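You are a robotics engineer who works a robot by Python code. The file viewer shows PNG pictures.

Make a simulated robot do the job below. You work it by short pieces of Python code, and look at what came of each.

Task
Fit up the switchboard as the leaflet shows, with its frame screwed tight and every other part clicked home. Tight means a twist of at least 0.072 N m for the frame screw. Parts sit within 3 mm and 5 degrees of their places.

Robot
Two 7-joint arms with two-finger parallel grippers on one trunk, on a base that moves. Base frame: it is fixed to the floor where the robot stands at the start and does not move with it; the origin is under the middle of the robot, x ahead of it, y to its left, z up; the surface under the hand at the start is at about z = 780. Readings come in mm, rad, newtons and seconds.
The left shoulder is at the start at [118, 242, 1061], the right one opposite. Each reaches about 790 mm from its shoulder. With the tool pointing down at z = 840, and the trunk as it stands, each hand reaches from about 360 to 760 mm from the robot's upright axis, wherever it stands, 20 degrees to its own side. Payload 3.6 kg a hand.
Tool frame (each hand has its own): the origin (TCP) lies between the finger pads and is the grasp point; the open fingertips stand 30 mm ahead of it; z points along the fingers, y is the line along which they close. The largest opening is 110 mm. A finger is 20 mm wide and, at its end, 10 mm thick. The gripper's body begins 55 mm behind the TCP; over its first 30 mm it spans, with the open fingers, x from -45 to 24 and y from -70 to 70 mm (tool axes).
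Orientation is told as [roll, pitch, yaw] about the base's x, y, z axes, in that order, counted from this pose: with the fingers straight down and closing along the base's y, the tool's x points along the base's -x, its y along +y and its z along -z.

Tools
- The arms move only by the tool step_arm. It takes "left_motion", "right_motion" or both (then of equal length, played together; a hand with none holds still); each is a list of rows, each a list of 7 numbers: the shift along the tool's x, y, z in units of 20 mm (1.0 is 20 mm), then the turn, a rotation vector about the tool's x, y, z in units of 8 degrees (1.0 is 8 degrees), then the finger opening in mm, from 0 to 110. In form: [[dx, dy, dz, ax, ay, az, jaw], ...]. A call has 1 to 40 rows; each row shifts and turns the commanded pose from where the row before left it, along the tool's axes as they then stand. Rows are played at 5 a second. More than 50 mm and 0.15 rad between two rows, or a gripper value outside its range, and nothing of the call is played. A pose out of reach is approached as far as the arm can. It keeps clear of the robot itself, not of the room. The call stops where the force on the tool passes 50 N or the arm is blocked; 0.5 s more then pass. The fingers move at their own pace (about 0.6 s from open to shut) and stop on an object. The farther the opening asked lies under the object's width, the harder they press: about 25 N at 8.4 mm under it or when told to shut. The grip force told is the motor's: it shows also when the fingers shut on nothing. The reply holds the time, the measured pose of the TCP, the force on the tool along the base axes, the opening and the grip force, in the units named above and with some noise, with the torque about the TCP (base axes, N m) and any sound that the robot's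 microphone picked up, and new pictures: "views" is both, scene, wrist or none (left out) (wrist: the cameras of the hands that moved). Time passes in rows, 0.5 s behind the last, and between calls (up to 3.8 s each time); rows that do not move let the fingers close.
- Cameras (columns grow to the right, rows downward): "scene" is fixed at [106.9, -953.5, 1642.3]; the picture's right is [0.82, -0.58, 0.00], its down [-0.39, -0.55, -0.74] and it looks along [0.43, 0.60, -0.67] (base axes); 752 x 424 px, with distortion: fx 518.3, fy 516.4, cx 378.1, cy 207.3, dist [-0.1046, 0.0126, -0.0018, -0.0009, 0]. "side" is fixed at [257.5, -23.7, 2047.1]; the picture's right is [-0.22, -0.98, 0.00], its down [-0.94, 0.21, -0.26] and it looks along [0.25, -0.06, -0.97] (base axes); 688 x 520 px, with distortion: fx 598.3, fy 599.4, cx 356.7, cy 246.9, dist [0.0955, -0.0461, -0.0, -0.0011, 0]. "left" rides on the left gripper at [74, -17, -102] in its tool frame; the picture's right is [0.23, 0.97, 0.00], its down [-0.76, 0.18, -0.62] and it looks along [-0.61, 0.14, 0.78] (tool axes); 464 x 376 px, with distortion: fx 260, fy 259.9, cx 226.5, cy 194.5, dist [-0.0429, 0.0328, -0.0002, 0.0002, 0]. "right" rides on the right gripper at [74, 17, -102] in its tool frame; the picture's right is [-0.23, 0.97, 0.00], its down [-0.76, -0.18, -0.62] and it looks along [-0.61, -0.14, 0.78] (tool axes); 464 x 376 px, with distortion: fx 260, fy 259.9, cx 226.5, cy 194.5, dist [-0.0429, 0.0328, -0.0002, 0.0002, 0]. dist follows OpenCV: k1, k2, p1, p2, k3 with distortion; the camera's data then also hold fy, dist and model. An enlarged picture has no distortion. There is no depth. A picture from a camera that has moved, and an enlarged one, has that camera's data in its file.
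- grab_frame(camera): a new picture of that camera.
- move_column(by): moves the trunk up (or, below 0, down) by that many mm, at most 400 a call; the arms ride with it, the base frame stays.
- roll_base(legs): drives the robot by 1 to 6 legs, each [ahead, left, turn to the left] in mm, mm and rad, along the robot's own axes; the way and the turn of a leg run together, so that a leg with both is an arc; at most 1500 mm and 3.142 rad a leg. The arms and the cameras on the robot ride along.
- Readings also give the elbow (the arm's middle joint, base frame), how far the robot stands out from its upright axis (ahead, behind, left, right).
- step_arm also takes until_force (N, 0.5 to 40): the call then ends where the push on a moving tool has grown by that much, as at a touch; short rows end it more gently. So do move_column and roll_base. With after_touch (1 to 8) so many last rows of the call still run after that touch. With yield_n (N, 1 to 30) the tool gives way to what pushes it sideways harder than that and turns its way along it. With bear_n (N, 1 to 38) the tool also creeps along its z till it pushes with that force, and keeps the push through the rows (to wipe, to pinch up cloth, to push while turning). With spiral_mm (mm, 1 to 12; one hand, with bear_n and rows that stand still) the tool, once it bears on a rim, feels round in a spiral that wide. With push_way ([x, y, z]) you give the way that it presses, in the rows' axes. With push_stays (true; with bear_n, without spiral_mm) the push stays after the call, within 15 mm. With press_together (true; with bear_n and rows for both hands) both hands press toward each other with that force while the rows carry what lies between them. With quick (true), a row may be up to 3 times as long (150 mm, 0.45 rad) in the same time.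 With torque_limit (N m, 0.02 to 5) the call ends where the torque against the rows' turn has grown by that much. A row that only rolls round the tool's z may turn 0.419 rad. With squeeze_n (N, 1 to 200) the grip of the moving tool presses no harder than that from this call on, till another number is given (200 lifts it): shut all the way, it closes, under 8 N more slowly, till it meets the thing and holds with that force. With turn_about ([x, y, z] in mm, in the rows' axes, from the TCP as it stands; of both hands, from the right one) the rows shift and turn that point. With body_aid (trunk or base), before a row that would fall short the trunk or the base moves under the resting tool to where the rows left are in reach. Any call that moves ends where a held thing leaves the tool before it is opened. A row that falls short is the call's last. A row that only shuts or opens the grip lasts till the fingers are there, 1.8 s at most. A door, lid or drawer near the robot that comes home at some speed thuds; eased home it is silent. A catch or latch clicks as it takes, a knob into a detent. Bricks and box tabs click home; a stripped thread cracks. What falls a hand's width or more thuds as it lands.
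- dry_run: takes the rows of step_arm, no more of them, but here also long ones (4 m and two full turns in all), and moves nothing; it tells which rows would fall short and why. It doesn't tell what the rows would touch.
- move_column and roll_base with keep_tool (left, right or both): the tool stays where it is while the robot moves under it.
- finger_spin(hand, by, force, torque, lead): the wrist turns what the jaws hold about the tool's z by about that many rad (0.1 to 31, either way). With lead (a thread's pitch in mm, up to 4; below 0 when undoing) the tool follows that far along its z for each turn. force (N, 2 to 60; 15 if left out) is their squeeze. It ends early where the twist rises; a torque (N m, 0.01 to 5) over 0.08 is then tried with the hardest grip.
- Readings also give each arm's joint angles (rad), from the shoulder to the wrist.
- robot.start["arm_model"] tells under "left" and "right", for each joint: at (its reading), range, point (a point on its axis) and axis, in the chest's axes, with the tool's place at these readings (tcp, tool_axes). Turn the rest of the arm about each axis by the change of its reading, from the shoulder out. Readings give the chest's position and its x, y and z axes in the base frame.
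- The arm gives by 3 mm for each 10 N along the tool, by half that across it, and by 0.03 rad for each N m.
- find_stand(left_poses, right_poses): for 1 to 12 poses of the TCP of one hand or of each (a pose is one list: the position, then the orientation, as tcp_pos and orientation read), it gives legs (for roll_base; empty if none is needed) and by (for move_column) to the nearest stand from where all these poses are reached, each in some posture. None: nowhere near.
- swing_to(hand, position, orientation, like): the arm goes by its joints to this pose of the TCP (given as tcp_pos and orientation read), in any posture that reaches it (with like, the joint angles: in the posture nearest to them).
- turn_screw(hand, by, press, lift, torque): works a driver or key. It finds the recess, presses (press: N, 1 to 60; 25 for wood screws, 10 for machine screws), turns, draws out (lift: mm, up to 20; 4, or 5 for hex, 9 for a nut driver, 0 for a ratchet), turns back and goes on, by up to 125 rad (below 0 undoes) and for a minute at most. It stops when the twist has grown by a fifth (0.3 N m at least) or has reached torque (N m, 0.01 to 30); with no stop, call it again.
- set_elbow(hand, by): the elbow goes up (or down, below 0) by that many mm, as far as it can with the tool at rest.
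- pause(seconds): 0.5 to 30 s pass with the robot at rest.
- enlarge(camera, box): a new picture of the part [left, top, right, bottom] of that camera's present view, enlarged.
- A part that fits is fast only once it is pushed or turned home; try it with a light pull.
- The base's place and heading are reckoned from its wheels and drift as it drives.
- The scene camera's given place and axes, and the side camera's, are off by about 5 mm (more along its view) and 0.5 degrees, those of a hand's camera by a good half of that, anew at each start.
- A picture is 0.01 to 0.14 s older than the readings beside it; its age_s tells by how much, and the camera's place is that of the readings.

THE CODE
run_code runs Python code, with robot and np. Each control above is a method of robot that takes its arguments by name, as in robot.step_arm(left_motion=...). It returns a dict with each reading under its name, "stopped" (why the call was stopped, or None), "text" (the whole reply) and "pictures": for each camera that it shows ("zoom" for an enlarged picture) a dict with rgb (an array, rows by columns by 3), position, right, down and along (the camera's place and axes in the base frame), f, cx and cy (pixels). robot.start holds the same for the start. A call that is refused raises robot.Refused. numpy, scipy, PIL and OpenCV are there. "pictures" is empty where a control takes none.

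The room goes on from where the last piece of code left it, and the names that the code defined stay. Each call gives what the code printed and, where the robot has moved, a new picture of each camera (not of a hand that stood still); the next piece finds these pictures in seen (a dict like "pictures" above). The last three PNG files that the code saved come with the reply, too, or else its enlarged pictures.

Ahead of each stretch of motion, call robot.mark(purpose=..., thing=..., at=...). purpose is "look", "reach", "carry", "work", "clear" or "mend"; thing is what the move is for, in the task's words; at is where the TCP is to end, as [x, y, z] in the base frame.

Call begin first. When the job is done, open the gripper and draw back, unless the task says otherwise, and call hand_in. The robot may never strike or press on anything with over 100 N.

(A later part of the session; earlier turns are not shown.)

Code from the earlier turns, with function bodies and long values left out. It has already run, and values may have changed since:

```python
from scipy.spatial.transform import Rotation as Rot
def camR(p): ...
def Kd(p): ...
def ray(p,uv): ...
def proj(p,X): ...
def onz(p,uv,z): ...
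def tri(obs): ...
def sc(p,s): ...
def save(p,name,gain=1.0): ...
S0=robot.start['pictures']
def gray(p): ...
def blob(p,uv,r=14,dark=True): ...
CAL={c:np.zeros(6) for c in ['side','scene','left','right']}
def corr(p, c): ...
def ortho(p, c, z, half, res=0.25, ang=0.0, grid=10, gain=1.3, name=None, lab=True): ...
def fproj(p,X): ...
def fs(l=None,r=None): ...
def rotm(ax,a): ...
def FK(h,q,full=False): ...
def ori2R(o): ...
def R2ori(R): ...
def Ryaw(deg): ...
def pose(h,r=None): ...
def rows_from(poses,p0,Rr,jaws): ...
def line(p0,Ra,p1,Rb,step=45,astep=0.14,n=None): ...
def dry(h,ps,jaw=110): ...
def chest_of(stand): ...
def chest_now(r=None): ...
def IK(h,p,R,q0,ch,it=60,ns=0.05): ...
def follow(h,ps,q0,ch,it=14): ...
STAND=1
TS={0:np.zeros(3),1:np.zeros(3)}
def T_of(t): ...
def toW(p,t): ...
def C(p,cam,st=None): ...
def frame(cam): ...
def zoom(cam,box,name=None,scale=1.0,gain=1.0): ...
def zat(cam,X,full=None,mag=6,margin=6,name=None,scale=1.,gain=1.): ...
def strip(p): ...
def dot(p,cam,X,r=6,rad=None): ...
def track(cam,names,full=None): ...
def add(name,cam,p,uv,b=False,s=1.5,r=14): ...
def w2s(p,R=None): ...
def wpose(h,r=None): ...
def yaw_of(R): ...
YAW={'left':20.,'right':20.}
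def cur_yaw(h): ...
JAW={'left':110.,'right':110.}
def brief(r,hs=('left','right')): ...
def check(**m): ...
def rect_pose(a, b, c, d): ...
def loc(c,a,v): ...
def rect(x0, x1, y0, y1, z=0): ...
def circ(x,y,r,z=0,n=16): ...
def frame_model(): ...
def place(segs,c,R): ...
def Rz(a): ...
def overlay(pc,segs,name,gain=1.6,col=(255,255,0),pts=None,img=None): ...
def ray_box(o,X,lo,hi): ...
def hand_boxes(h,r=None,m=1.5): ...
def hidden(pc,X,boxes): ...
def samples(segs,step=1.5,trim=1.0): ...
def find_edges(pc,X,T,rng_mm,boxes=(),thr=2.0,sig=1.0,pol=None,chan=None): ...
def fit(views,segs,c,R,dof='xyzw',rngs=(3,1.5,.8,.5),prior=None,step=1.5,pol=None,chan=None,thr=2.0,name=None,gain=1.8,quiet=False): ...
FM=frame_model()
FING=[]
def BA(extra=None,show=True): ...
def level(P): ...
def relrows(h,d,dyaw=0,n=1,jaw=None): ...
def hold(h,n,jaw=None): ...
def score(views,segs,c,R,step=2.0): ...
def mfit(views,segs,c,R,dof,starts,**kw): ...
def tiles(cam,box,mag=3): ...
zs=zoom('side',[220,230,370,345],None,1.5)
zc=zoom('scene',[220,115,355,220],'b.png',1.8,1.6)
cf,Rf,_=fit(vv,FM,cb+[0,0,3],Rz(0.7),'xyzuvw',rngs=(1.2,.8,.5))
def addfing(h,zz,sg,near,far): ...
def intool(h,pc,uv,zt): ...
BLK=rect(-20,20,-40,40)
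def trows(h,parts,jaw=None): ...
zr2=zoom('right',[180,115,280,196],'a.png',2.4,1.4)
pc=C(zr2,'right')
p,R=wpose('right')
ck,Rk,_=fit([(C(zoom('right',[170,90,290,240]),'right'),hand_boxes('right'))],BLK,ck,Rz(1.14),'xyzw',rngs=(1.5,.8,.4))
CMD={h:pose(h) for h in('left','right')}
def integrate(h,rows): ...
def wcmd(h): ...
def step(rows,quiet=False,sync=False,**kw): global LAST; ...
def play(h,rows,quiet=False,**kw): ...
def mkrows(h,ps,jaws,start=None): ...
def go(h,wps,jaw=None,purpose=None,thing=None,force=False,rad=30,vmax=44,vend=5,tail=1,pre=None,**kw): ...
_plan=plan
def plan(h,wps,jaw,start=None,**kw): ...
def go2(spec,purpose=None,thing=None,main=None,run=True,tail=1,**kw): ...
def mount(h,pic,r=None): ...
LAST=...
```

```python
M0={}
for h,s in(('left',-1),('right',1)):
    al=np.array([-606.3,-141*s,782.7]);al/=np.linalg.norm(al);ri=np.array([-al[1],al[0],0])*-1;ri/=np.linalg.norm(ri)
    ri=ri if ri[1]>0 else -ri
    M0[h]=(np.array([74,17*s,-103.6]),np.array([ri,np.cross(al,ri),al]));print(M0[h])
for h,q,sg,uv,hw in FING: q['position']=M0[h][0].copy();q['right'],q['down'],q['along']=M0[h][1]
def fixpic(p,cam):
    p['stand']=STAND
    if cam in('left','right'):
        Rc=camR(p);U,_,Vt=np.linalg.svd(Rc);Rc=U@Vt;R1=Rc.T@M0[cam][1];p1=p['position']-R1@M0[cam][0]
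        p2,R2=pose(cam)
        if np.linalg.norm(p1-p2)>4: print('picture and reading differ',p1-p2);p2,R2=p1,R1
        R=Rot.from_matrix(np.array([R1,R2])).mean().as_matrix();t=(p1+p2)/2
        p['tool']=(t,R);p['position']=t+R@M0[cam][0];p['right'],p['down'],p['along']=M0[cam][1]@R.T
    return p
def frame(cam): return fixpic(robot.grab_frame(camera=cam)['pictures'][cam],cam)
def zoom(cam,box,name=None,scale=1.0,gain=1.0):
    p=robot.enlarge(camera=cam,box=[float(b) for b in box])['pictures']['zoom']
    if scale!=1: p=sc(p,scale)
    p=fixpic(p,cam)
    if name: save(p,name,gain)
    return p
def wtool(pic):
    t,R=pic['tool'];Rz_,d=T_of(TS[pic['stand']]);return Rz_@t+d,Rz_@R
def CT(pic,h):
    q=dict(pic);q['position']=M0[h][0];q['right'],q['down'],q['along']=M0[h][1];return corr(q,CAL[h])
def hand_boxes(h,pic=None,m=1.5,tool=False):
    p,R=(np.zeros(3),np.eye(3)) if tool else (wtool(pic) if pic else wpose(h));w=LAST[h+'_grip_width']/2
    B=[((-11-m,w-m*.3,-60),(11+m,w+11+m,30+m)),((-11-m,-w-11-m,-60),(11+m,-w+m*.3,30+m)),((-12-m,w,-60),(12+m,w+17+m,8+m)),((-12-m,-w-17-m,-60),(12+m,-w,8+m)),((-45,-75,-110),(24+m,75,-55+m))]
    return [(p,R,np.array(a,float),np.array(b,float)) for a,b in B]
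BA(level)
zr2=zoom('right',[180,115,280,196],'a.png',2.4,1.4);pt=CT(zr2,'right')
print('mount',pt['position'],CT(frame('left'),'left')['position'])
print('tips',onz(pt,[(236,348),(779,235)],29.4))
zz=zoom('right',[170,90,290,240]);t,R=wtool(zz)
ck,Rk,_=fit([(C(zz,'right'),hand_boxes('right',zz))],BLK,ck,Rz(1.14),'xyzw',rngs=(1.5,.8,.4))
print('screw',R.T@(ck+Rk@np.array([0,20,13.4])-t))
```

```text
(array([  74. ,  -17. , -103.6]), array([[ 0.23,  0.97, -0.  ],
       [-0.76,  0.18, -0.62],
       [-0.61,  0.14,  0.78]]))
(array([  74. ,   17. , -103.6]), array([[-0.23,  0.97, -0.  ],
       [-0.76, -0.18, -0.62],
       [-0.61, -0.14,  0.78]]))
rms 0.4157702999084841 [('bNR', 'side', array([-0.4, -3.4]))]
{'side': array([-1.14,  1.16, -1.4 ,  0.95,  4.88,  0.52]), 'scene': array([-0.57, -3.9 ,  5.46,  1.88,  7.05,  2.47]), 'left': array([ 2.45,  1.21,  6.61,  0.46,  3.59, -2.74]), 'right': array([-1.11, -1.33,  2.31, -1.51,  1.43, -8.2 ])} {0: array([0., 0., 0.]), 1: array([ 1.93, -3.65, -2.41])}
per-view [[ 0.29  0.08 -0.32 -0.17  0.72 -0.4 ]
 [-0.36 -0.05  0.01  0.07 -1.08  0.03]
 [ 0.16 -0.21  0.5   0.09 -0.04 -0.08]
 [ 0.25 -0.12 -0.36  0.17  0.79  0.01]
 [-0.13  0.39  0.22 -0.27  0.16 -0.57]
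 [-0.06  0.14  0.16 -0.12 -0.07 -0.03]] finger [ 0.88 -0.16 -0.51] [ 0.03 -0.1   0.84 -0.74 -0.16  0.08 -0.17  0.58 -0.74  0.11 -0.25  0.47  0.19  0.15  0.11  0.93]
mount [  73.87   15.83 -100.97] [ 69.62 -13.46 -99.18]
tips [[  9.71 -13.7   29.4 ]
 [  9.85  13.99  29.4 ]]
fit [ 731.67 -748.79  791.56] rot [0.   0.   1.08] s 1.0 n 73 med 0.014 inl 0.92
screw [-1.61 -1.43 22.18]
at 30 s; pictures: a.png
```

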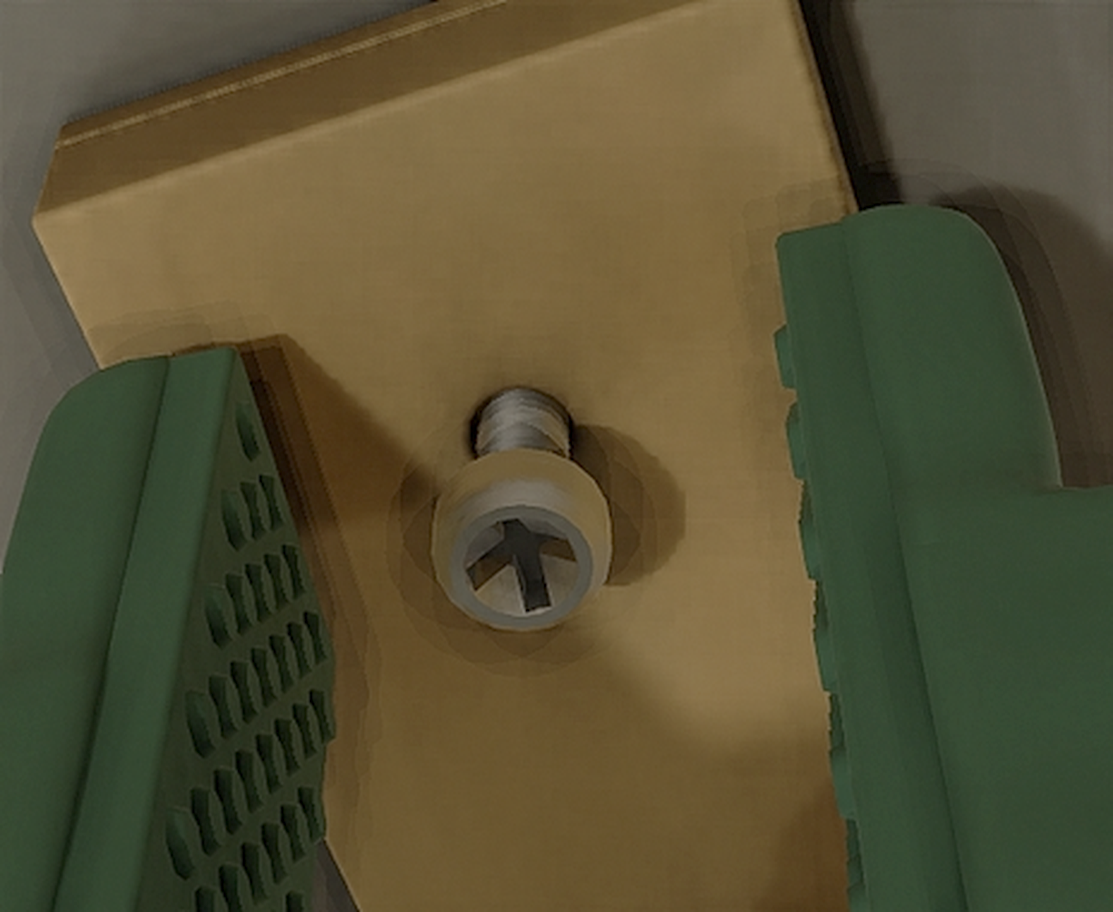

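```python
CMD['right']=pose('right');CMD['left']=pose('left')
vv=[(C(zc,'scene'),[]),(C(zs,'side'),[])]
cf,Rf,_=fit(vv,FM,cf+[1.5,0,-2],Rz(0.7),'xyzw',rngs=(2,1.2,.8,.5));FANG=np.degrees(np.arctan2(Rf[1,0],Rf[0,0]))
r=play('right',trows('right',[(-1.6,-1.4,0)])+hold('right',1)+hold('right',2,0))
assert 6<r['right_grip_width']<10
zz=zoom('right',[188,125,268,190],'a.png',2,1.4)
p,R=wcmd('right');hR=cf+Rf@np.array([0,-101,0])
go('right',[(p+[0,0,25],None),(p+[-8,10,125],None),([hR[0],hR[1]-20,945],-90),([hR[0],hR[1],892],-90)],0,'carry','frame screw',rad=45,vend=4)
zz=zoom('right',[178,95,278,185],'b.png',2.4,1.6)
zc=zat('scene',hR+[0,0,15],mag=10,name='c.png',scale=1.6,gain=1.6)
```

```text
fit [515.37  48.44 841.39] rot [0.   0.   0.67] s 1.0 n 2967 med 0.101 inl 0.83
right lag [-0.67 -1.02  0.5 ] [ 0.04 -0.18 -0.29]
right W [ 730.32 -729.4   827.4 ] ori [  0.17   0.11 -95.13] F [0.3, 0.7, 0.1] [-0.28, 0.4, 0.01] T [-0.04, -0.02, -0.01] w 8.0 g 24.5 q [ 2.18  1.54 -2.08  1.21 -2.02  1.69 -1.98]
t 30.9 stopped None ["right joints allow a turn about the tool's z of: [4.887, -0.873]"] chest [197.0, -201.9, 1068.5]
rows 24
right lag [1.4  1.77 1.4 ] [-0.06 -0.29 -0.15]
right W [517.95 -50.79 893.4 ] ori [  0.29  -0.06 -90.15] F [0.2, -0.3, 0.0]  T [0.0, -0.02, 0.0] w 8.0 g 25.2 q [ 2.02  0.13 -1.68  1.74 -1.96  1.75 -0.16]
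t 36.1 stopped None ["right joints allow a turn about the tool's z of: [3.665, -2.793]"] chest [197.1, -201.6, 1068.2]
at 36 s; pictures: scene, right, side, a.png, b.png, c.png
```

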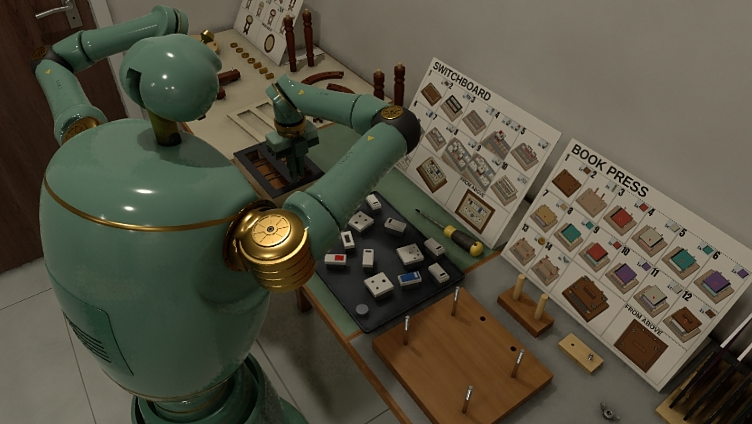

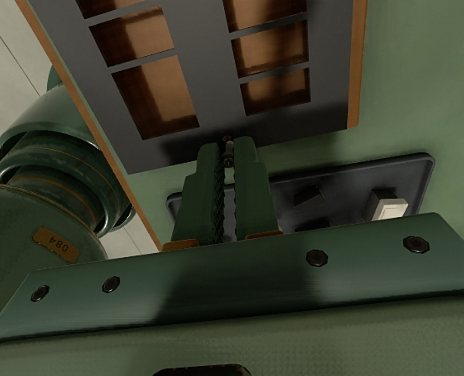

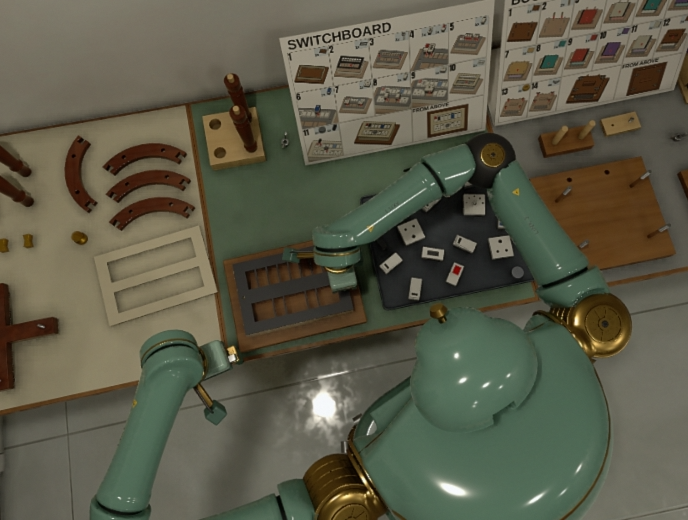

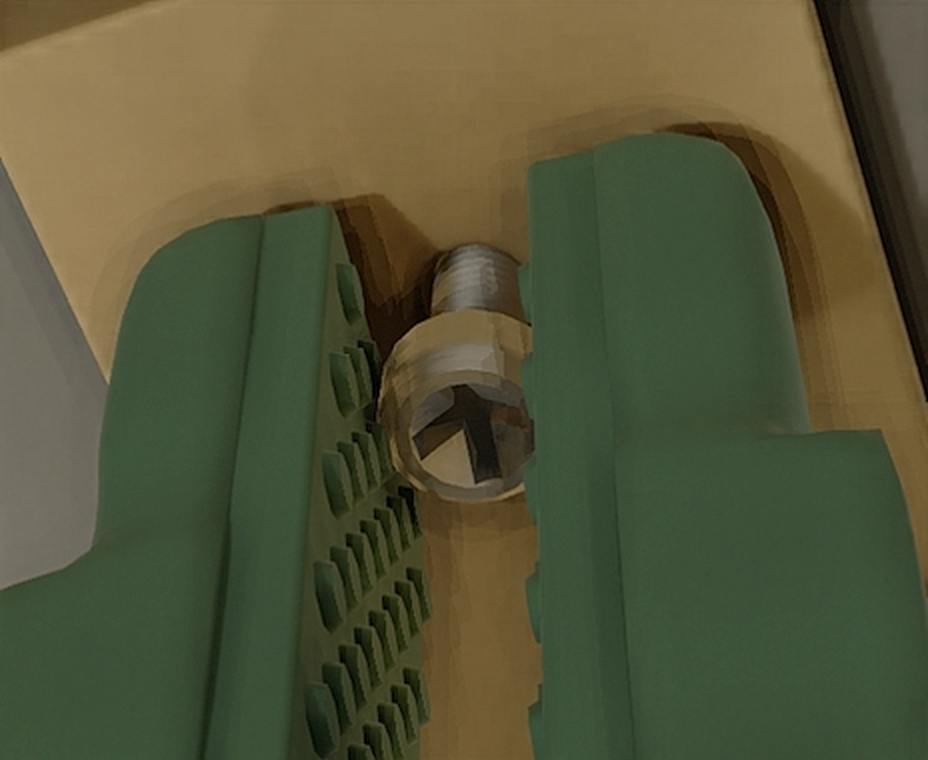

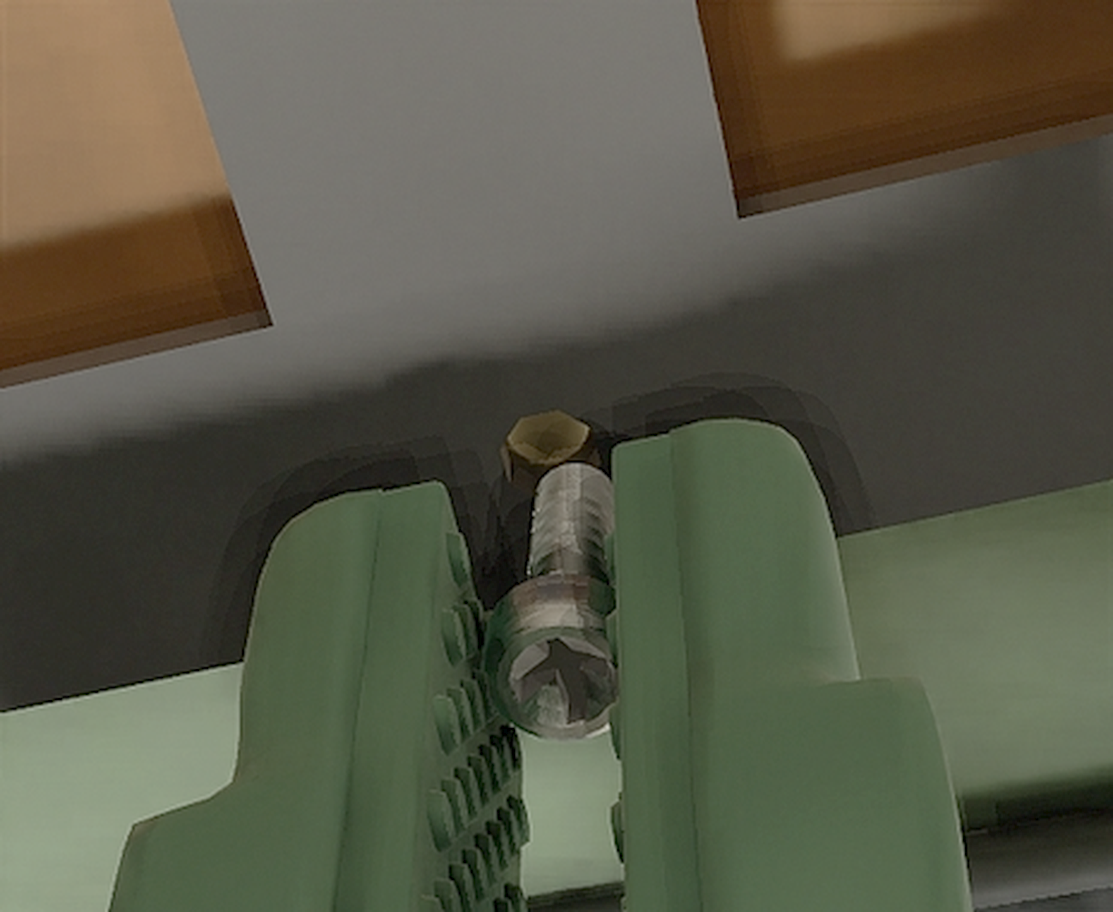

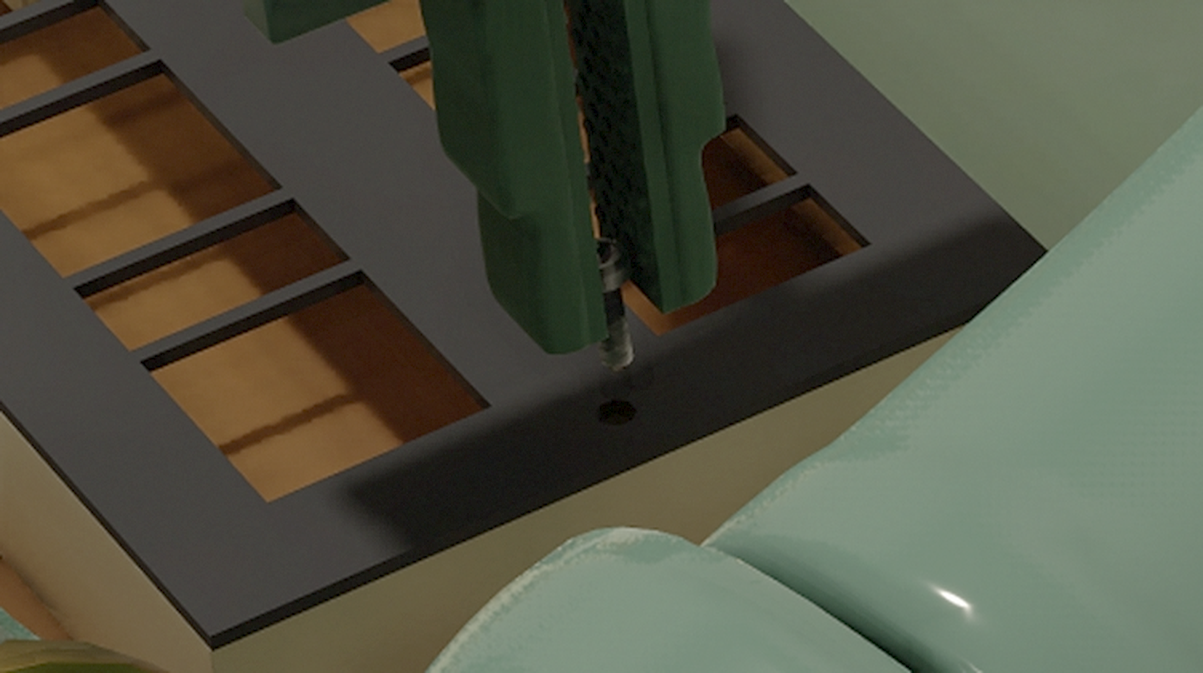

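```python
LAST=robot.pause(seconds=0.5);print('lag',pose('right')[0]-CMD['right'][0])
zz=zoom('right',[188,115,268,180],None,2.4);pt=CT(zz,'right');t,R=wtool(zz)
zc=zat('scene',hR+[0,0,15],mag=10,scale=1.6)
vw=[(C(q,'right'),hand_boxes('right',q)) for q in tiles('right',[80,0,380,180],2.5)]
cr,Rr,_=mfit(vw,FM,cf,Rf,'xyzw',[(a,b,0) for a in(-1.5,0,1.5) for b in(-1.5,0,1.5)],rngs=(1.5,.8,.4))
hole_t=R.T@(cr+Rr@np.array([0,-101,0])-t);print('hole in tool',hole_t)
def screw_segs(top,tip):
    a=np.array(tip,float)-top;L=np.linalg.norm(a);a/=L;u=np.cross([0,1,0],a);u/=np.linalg.norm(u);B=np.c_[u,np.cross(a,u),a]
    return place(circ(0,0,3.6,0)+circ(0,0,4.5,1.2)+circ(0,0,4.5,4)+circ(0,0,2.45,L),np.array(top,float),B)
SS=screw_segs(np.array([0,0,22.2]),[0,0,42.2])
o=overlay(pt,SS,None,1.7);overlay(pt,circ(hole_t[0],hole_t[1],3,hole_t[2]),'a.png',img=o,col=(0,255,255))
o=overlay(C(zc,'scene'),place(SS,t,R),None,1.9);overlay(C(zc,'scene'),place(circ(0,-101,3),cf,Rf),'b.png',img=o,col=(0,255,255))
```

```text
lag [1.4  1.67 1.4 ]
fit [516.12  48.9  841.76] rot [0.  0.  0.7] s 1.0 n 1018 med 0.045 inl 0.89
hole in tool [-0.67 -1.05 51.62]
at 37 s; pictures: scene, side, a.png, b.png
```

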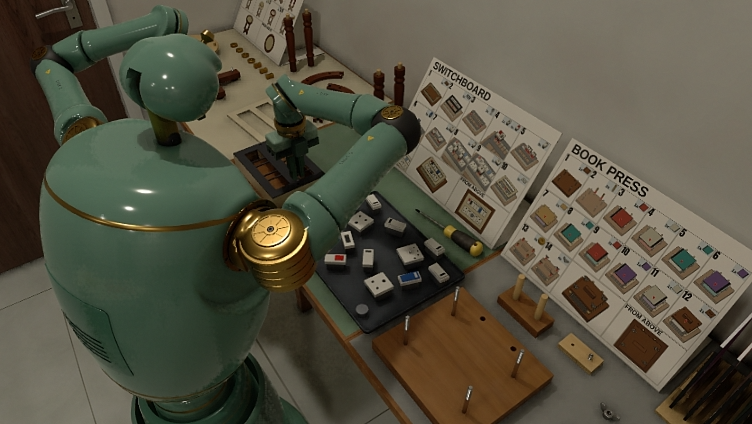

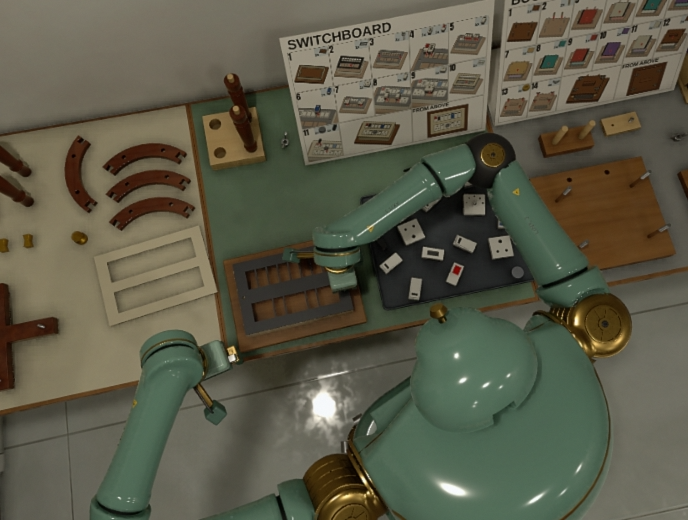

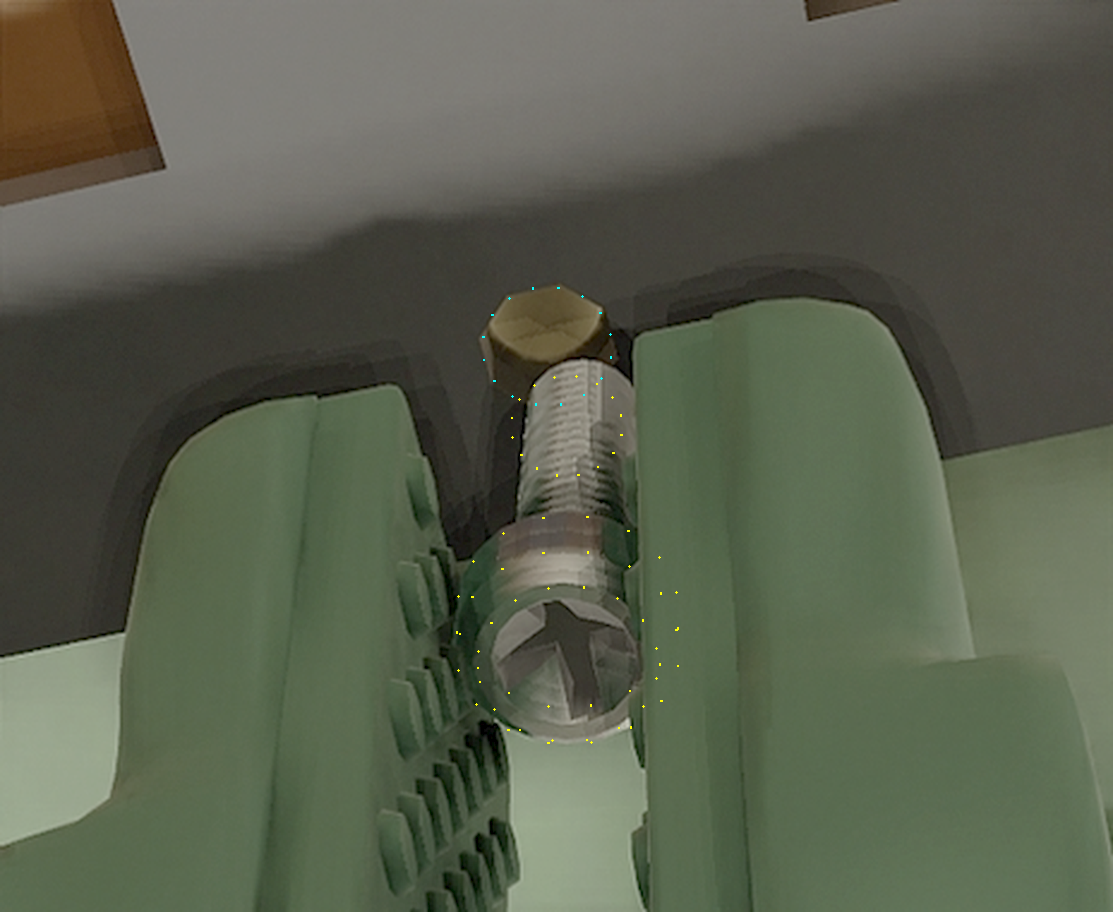

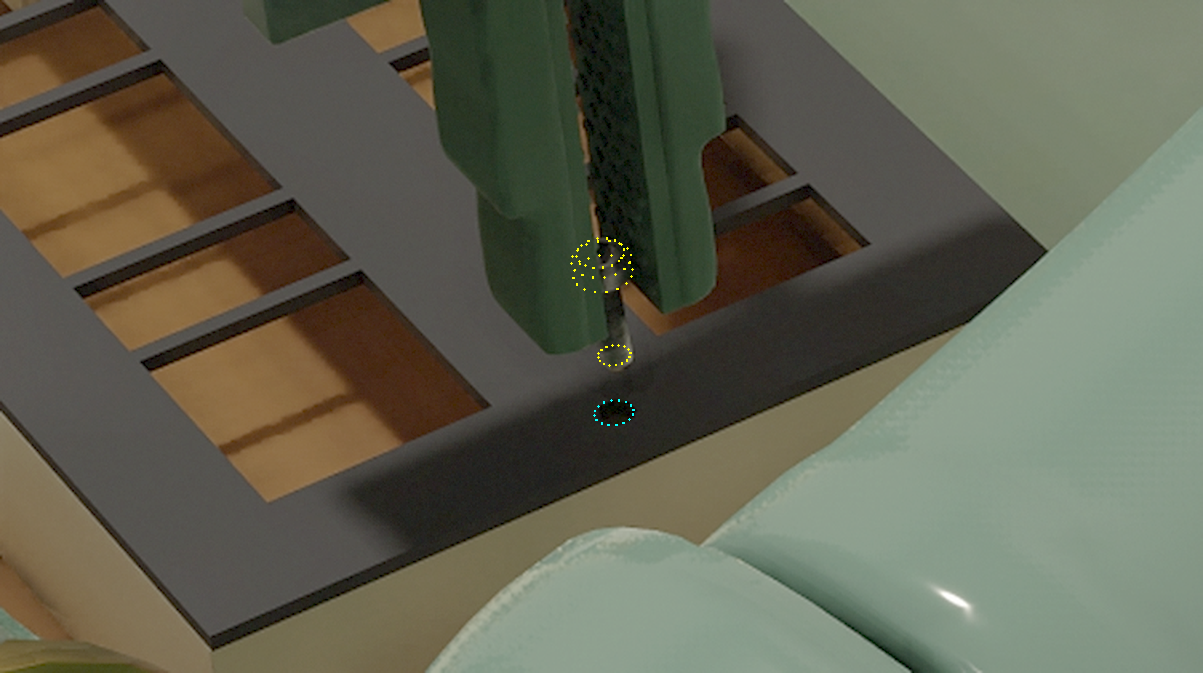

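```python
r=play('right',trows('right',[(-.5,-1.7,3),(0,0,3.5)])+hold('right',2),until_force=3)
def screwview(tip,name='a.png',hy=-101):
    zz=zoom('right',[188,115,268,180],None,2.4);pt=CT(zz,'right');t,R=wtool(zz)
    vw=[(C(q,'right'),hand_boxes('right',q)) for q in tiles('right',[80,0,380,180],2.5)]
    c_,R_,_=mfit(vw,FM,cr,Rr,'xyzw',[(a,b,0) for a in(-1.5,0,1.5) for b in(-1.5,0,1.5)],rngs=(1.5,.8,.4))
    ht=R.T@(c_+R_@np.array([0,hy,0])-t);print('hole in tool',ht)
    o=overlay(pt,screw_segs(np.array([0,0,22.2]),tip),None,1.7);overlay(pt,circ(ht[0],ht[1],3,ht[2]),name,img=o,col=(0,255,255))
    return ht
ht=screwview([.1,.65,43.3])
zc=zat('scene',hR+[0,0,8],mag=14,scale=1.6,name='b.png',gain=2.2)
```

```text
right lag [ 1.2  -0.33  1.3 ] [-0.06 -0.29 -0.15]
right W [516.05 -53.38 886.8 ] ori [  0.29  -0.06 -90.15] F [-0.5, 1.0, -0.3] [0.32, 0.22, -0.52] T [-0.01, 0.04, 0.01] w 8.0 g 24.5 q [ 2.    0.13 -1.69  1.75 -1.97  1.74 -0.15]
t 37.5 stopped None ["right joints allow a turn about the tool's z of: [3.665, -2.793]"] chest [197.1, -201.6, 1068.2]
fit [515.58  48.09 841.42] rot [0.   0.   0.69] s 1.0 n 964 med 0.042 inl 0.9
hole in tool [ 0.06  1.   45.58]
at 38 s; pictures: scene, right, side, a.png, b.png
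```

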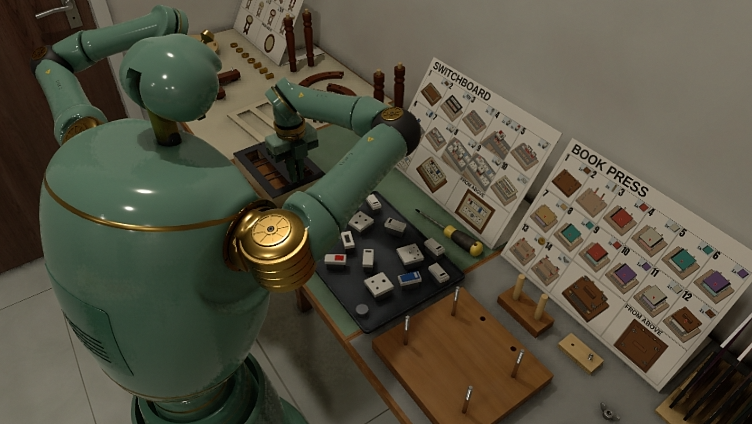

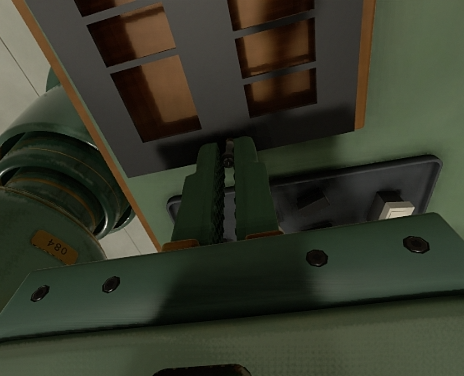

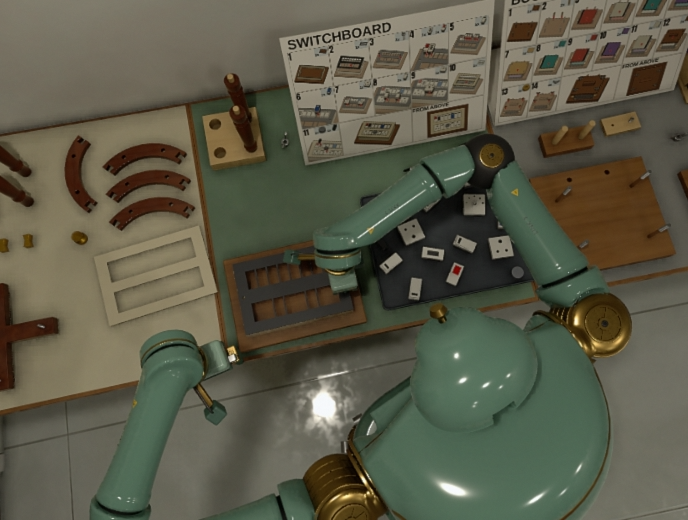

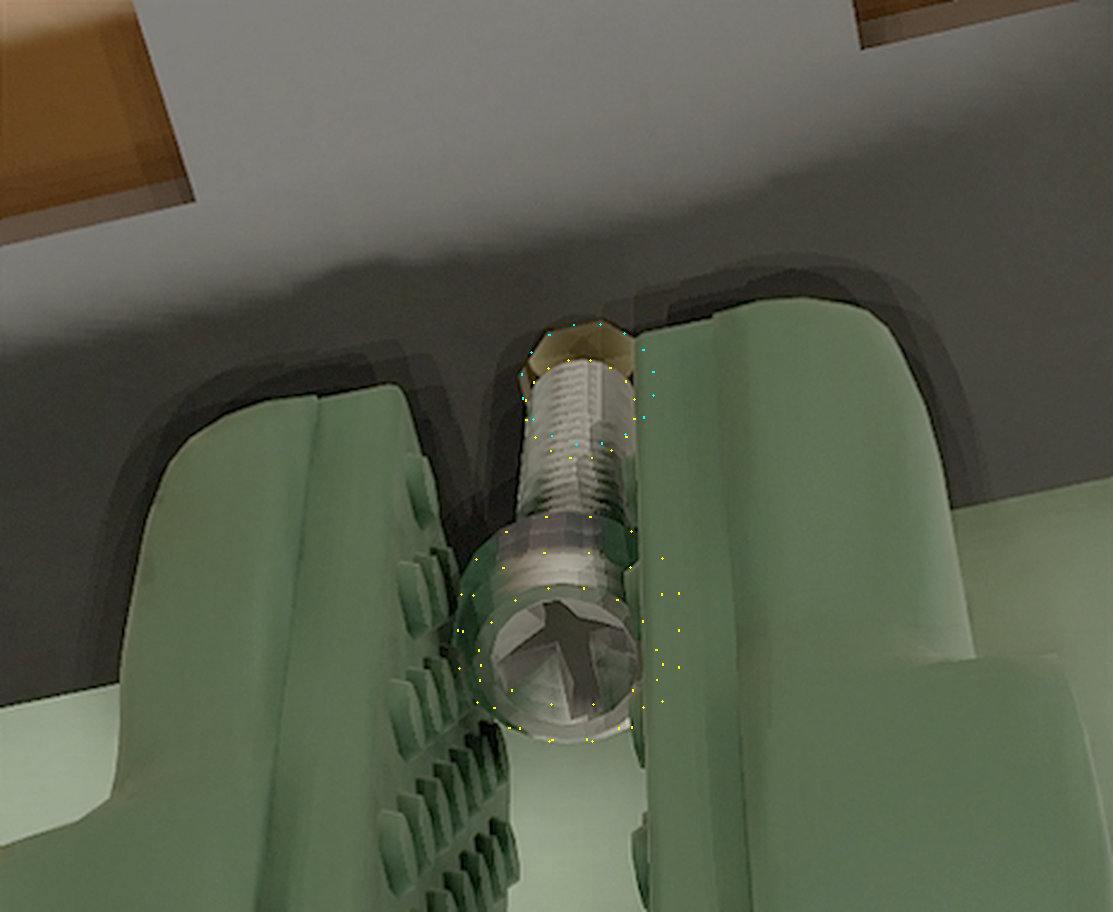

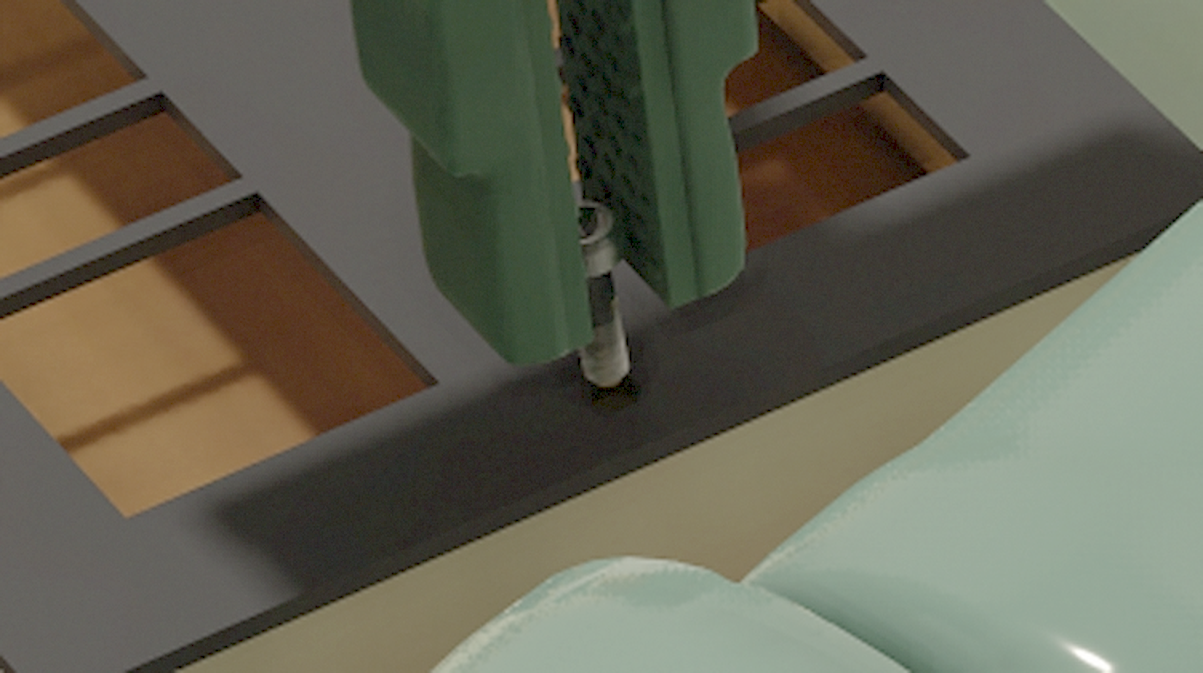

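```python
r=play('right',trows('right',[(.2,.35,1)]+[(0,0,1)]*8),until_force=3)
ht=screwview([.1,.65,43.3])
zc=zat('scene',hR+[0,0,8],mag=14,scale=1.6,name='b.png',gain=2.2)
```

```text
right lag [ 1.85 -0.03  1.2 ] [-0.06 -0.29 -0.15]
right W [517.05 -52.89 877.7 ] ori [  0.29  -0.06 -90.15] F [-0.6, -0.3, 0.0]  T [-0.01, 0.02, 0.01] w 8.0 g 25.0 q [ 1.99  0.13 -1.7   1.75 -1.99  1.73 -0.14]
t 39.7 stopped None ["right joints allow a turn about the tool's z of: [3.665, -2.793]"] chest [197.1, -201.5, 1068.2]
fit [515.34  47.9  841.38] rot [0.  0.  0.7] s 1.0 n 965 med 0.046 inl 0.89
hole in tool [ 0.15  0.33 36.06]
at 40 s; pictures: scene, right, side, a.png, b.png
```

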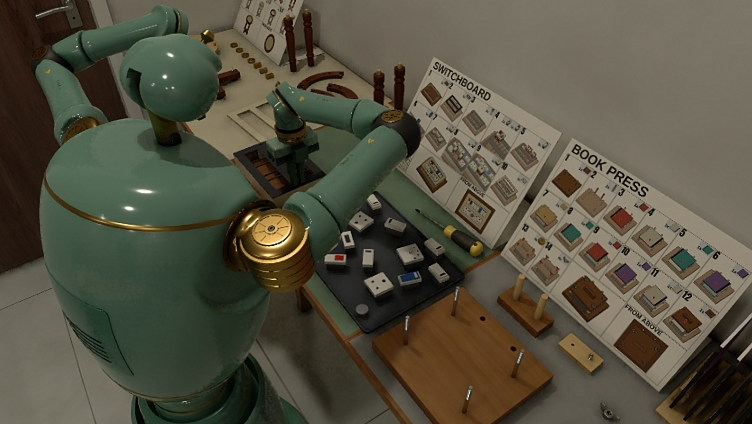

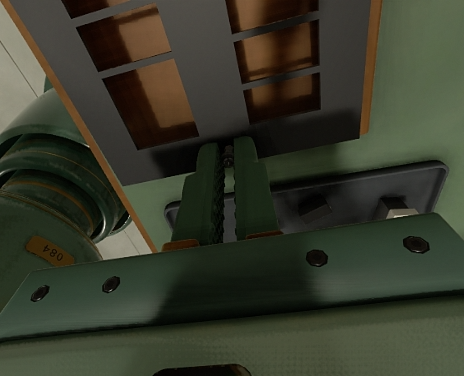

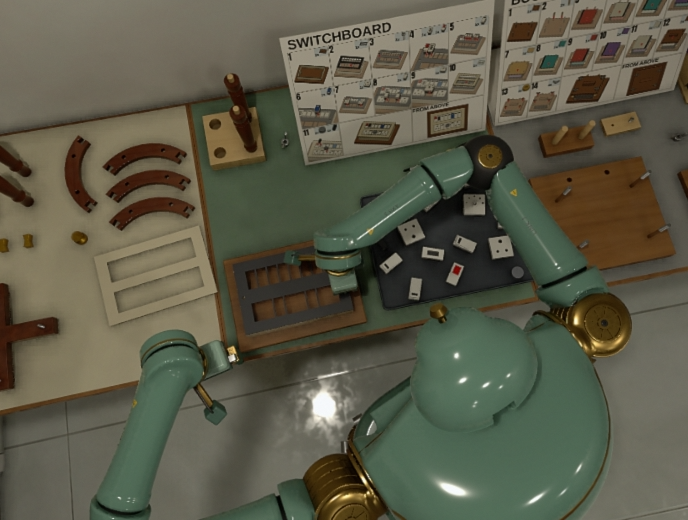

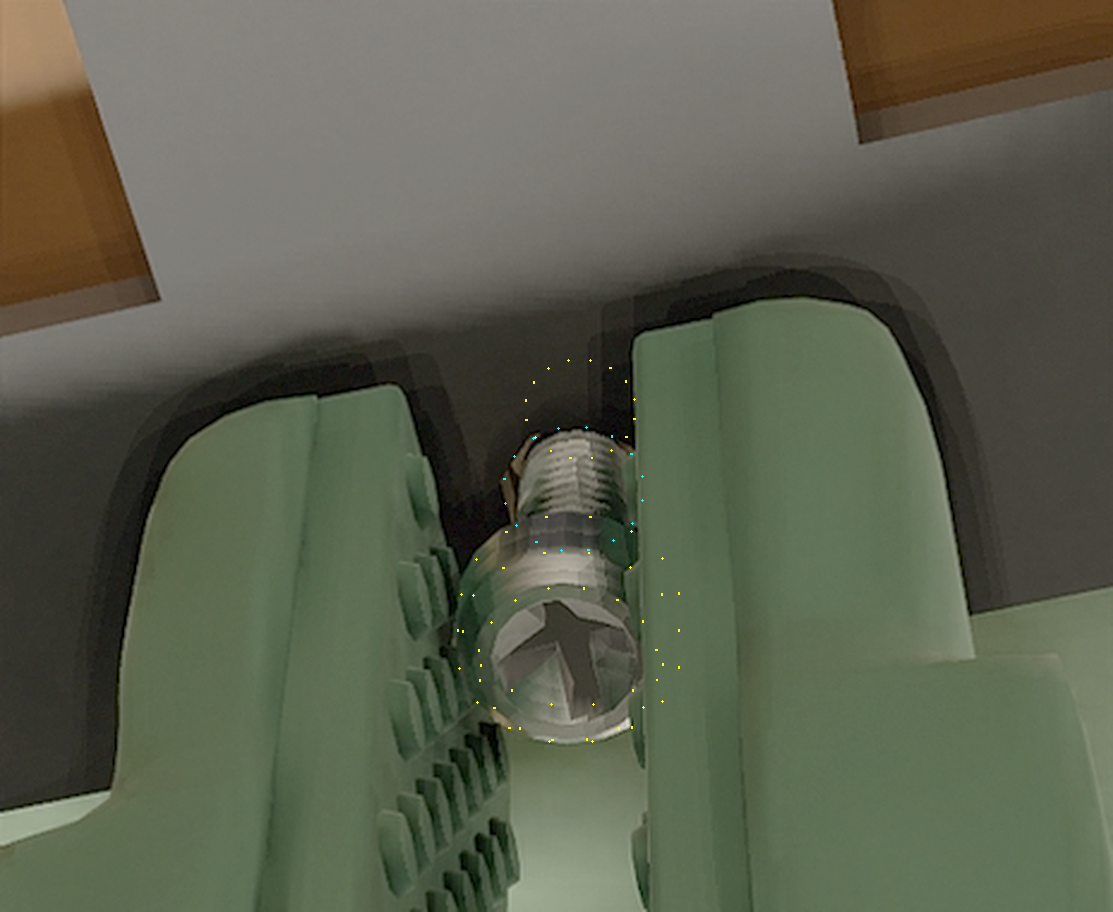

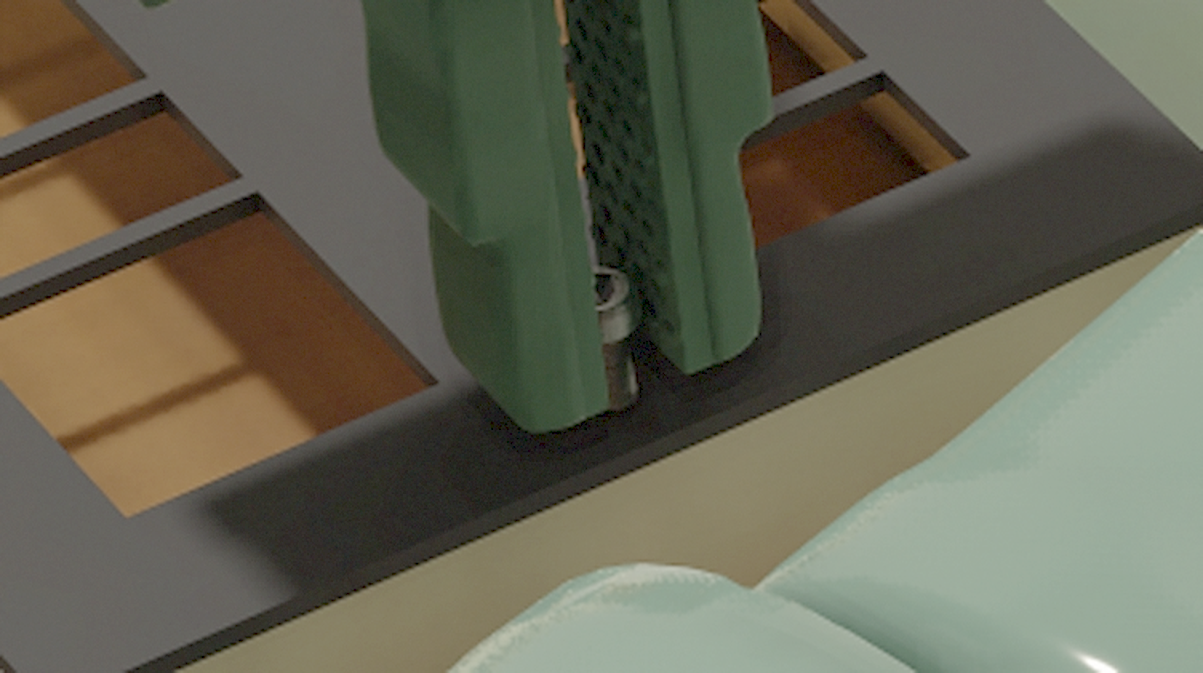

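```python
r=play('right',trows('right',[(0,0,.8)]*6),until_force=2.5)
ht=screwview([.1,.65,43.3])
zc=zat('scene',hR+[0,0,8],mag=14,scale=1.6,name='b.png',gain=2.2)
```

```text
right lag [ 1.55 -0.63 -0.1 ] [-0.06 -0.29 -0.15]
right W [516.75 -53.49 871.6 ] ori [  0.29  -0.06 -90.15] F [-0.1, -0.3, 0.7]  T [-0.01, -0.04, 0.01] w 8.0 g 25.3 q [ 1.98  0.13 -1.71  1.75 -1.99  1.72 -0.13]
t 41.8 stopped None ["right joints allow a turn about the tool's z of: [3.665, -2.793]"] chest [197.2, -201.4, 1068.2]
fit [515.85  48.15 840.67] rot [0.   0.   0.64] s 1.0 n 916 med 0.048 inl 0.88
hole in tool [ 0.8   0.41 31.21]
at 42 s; pictures: scene, right, side, a.png, b.png
```

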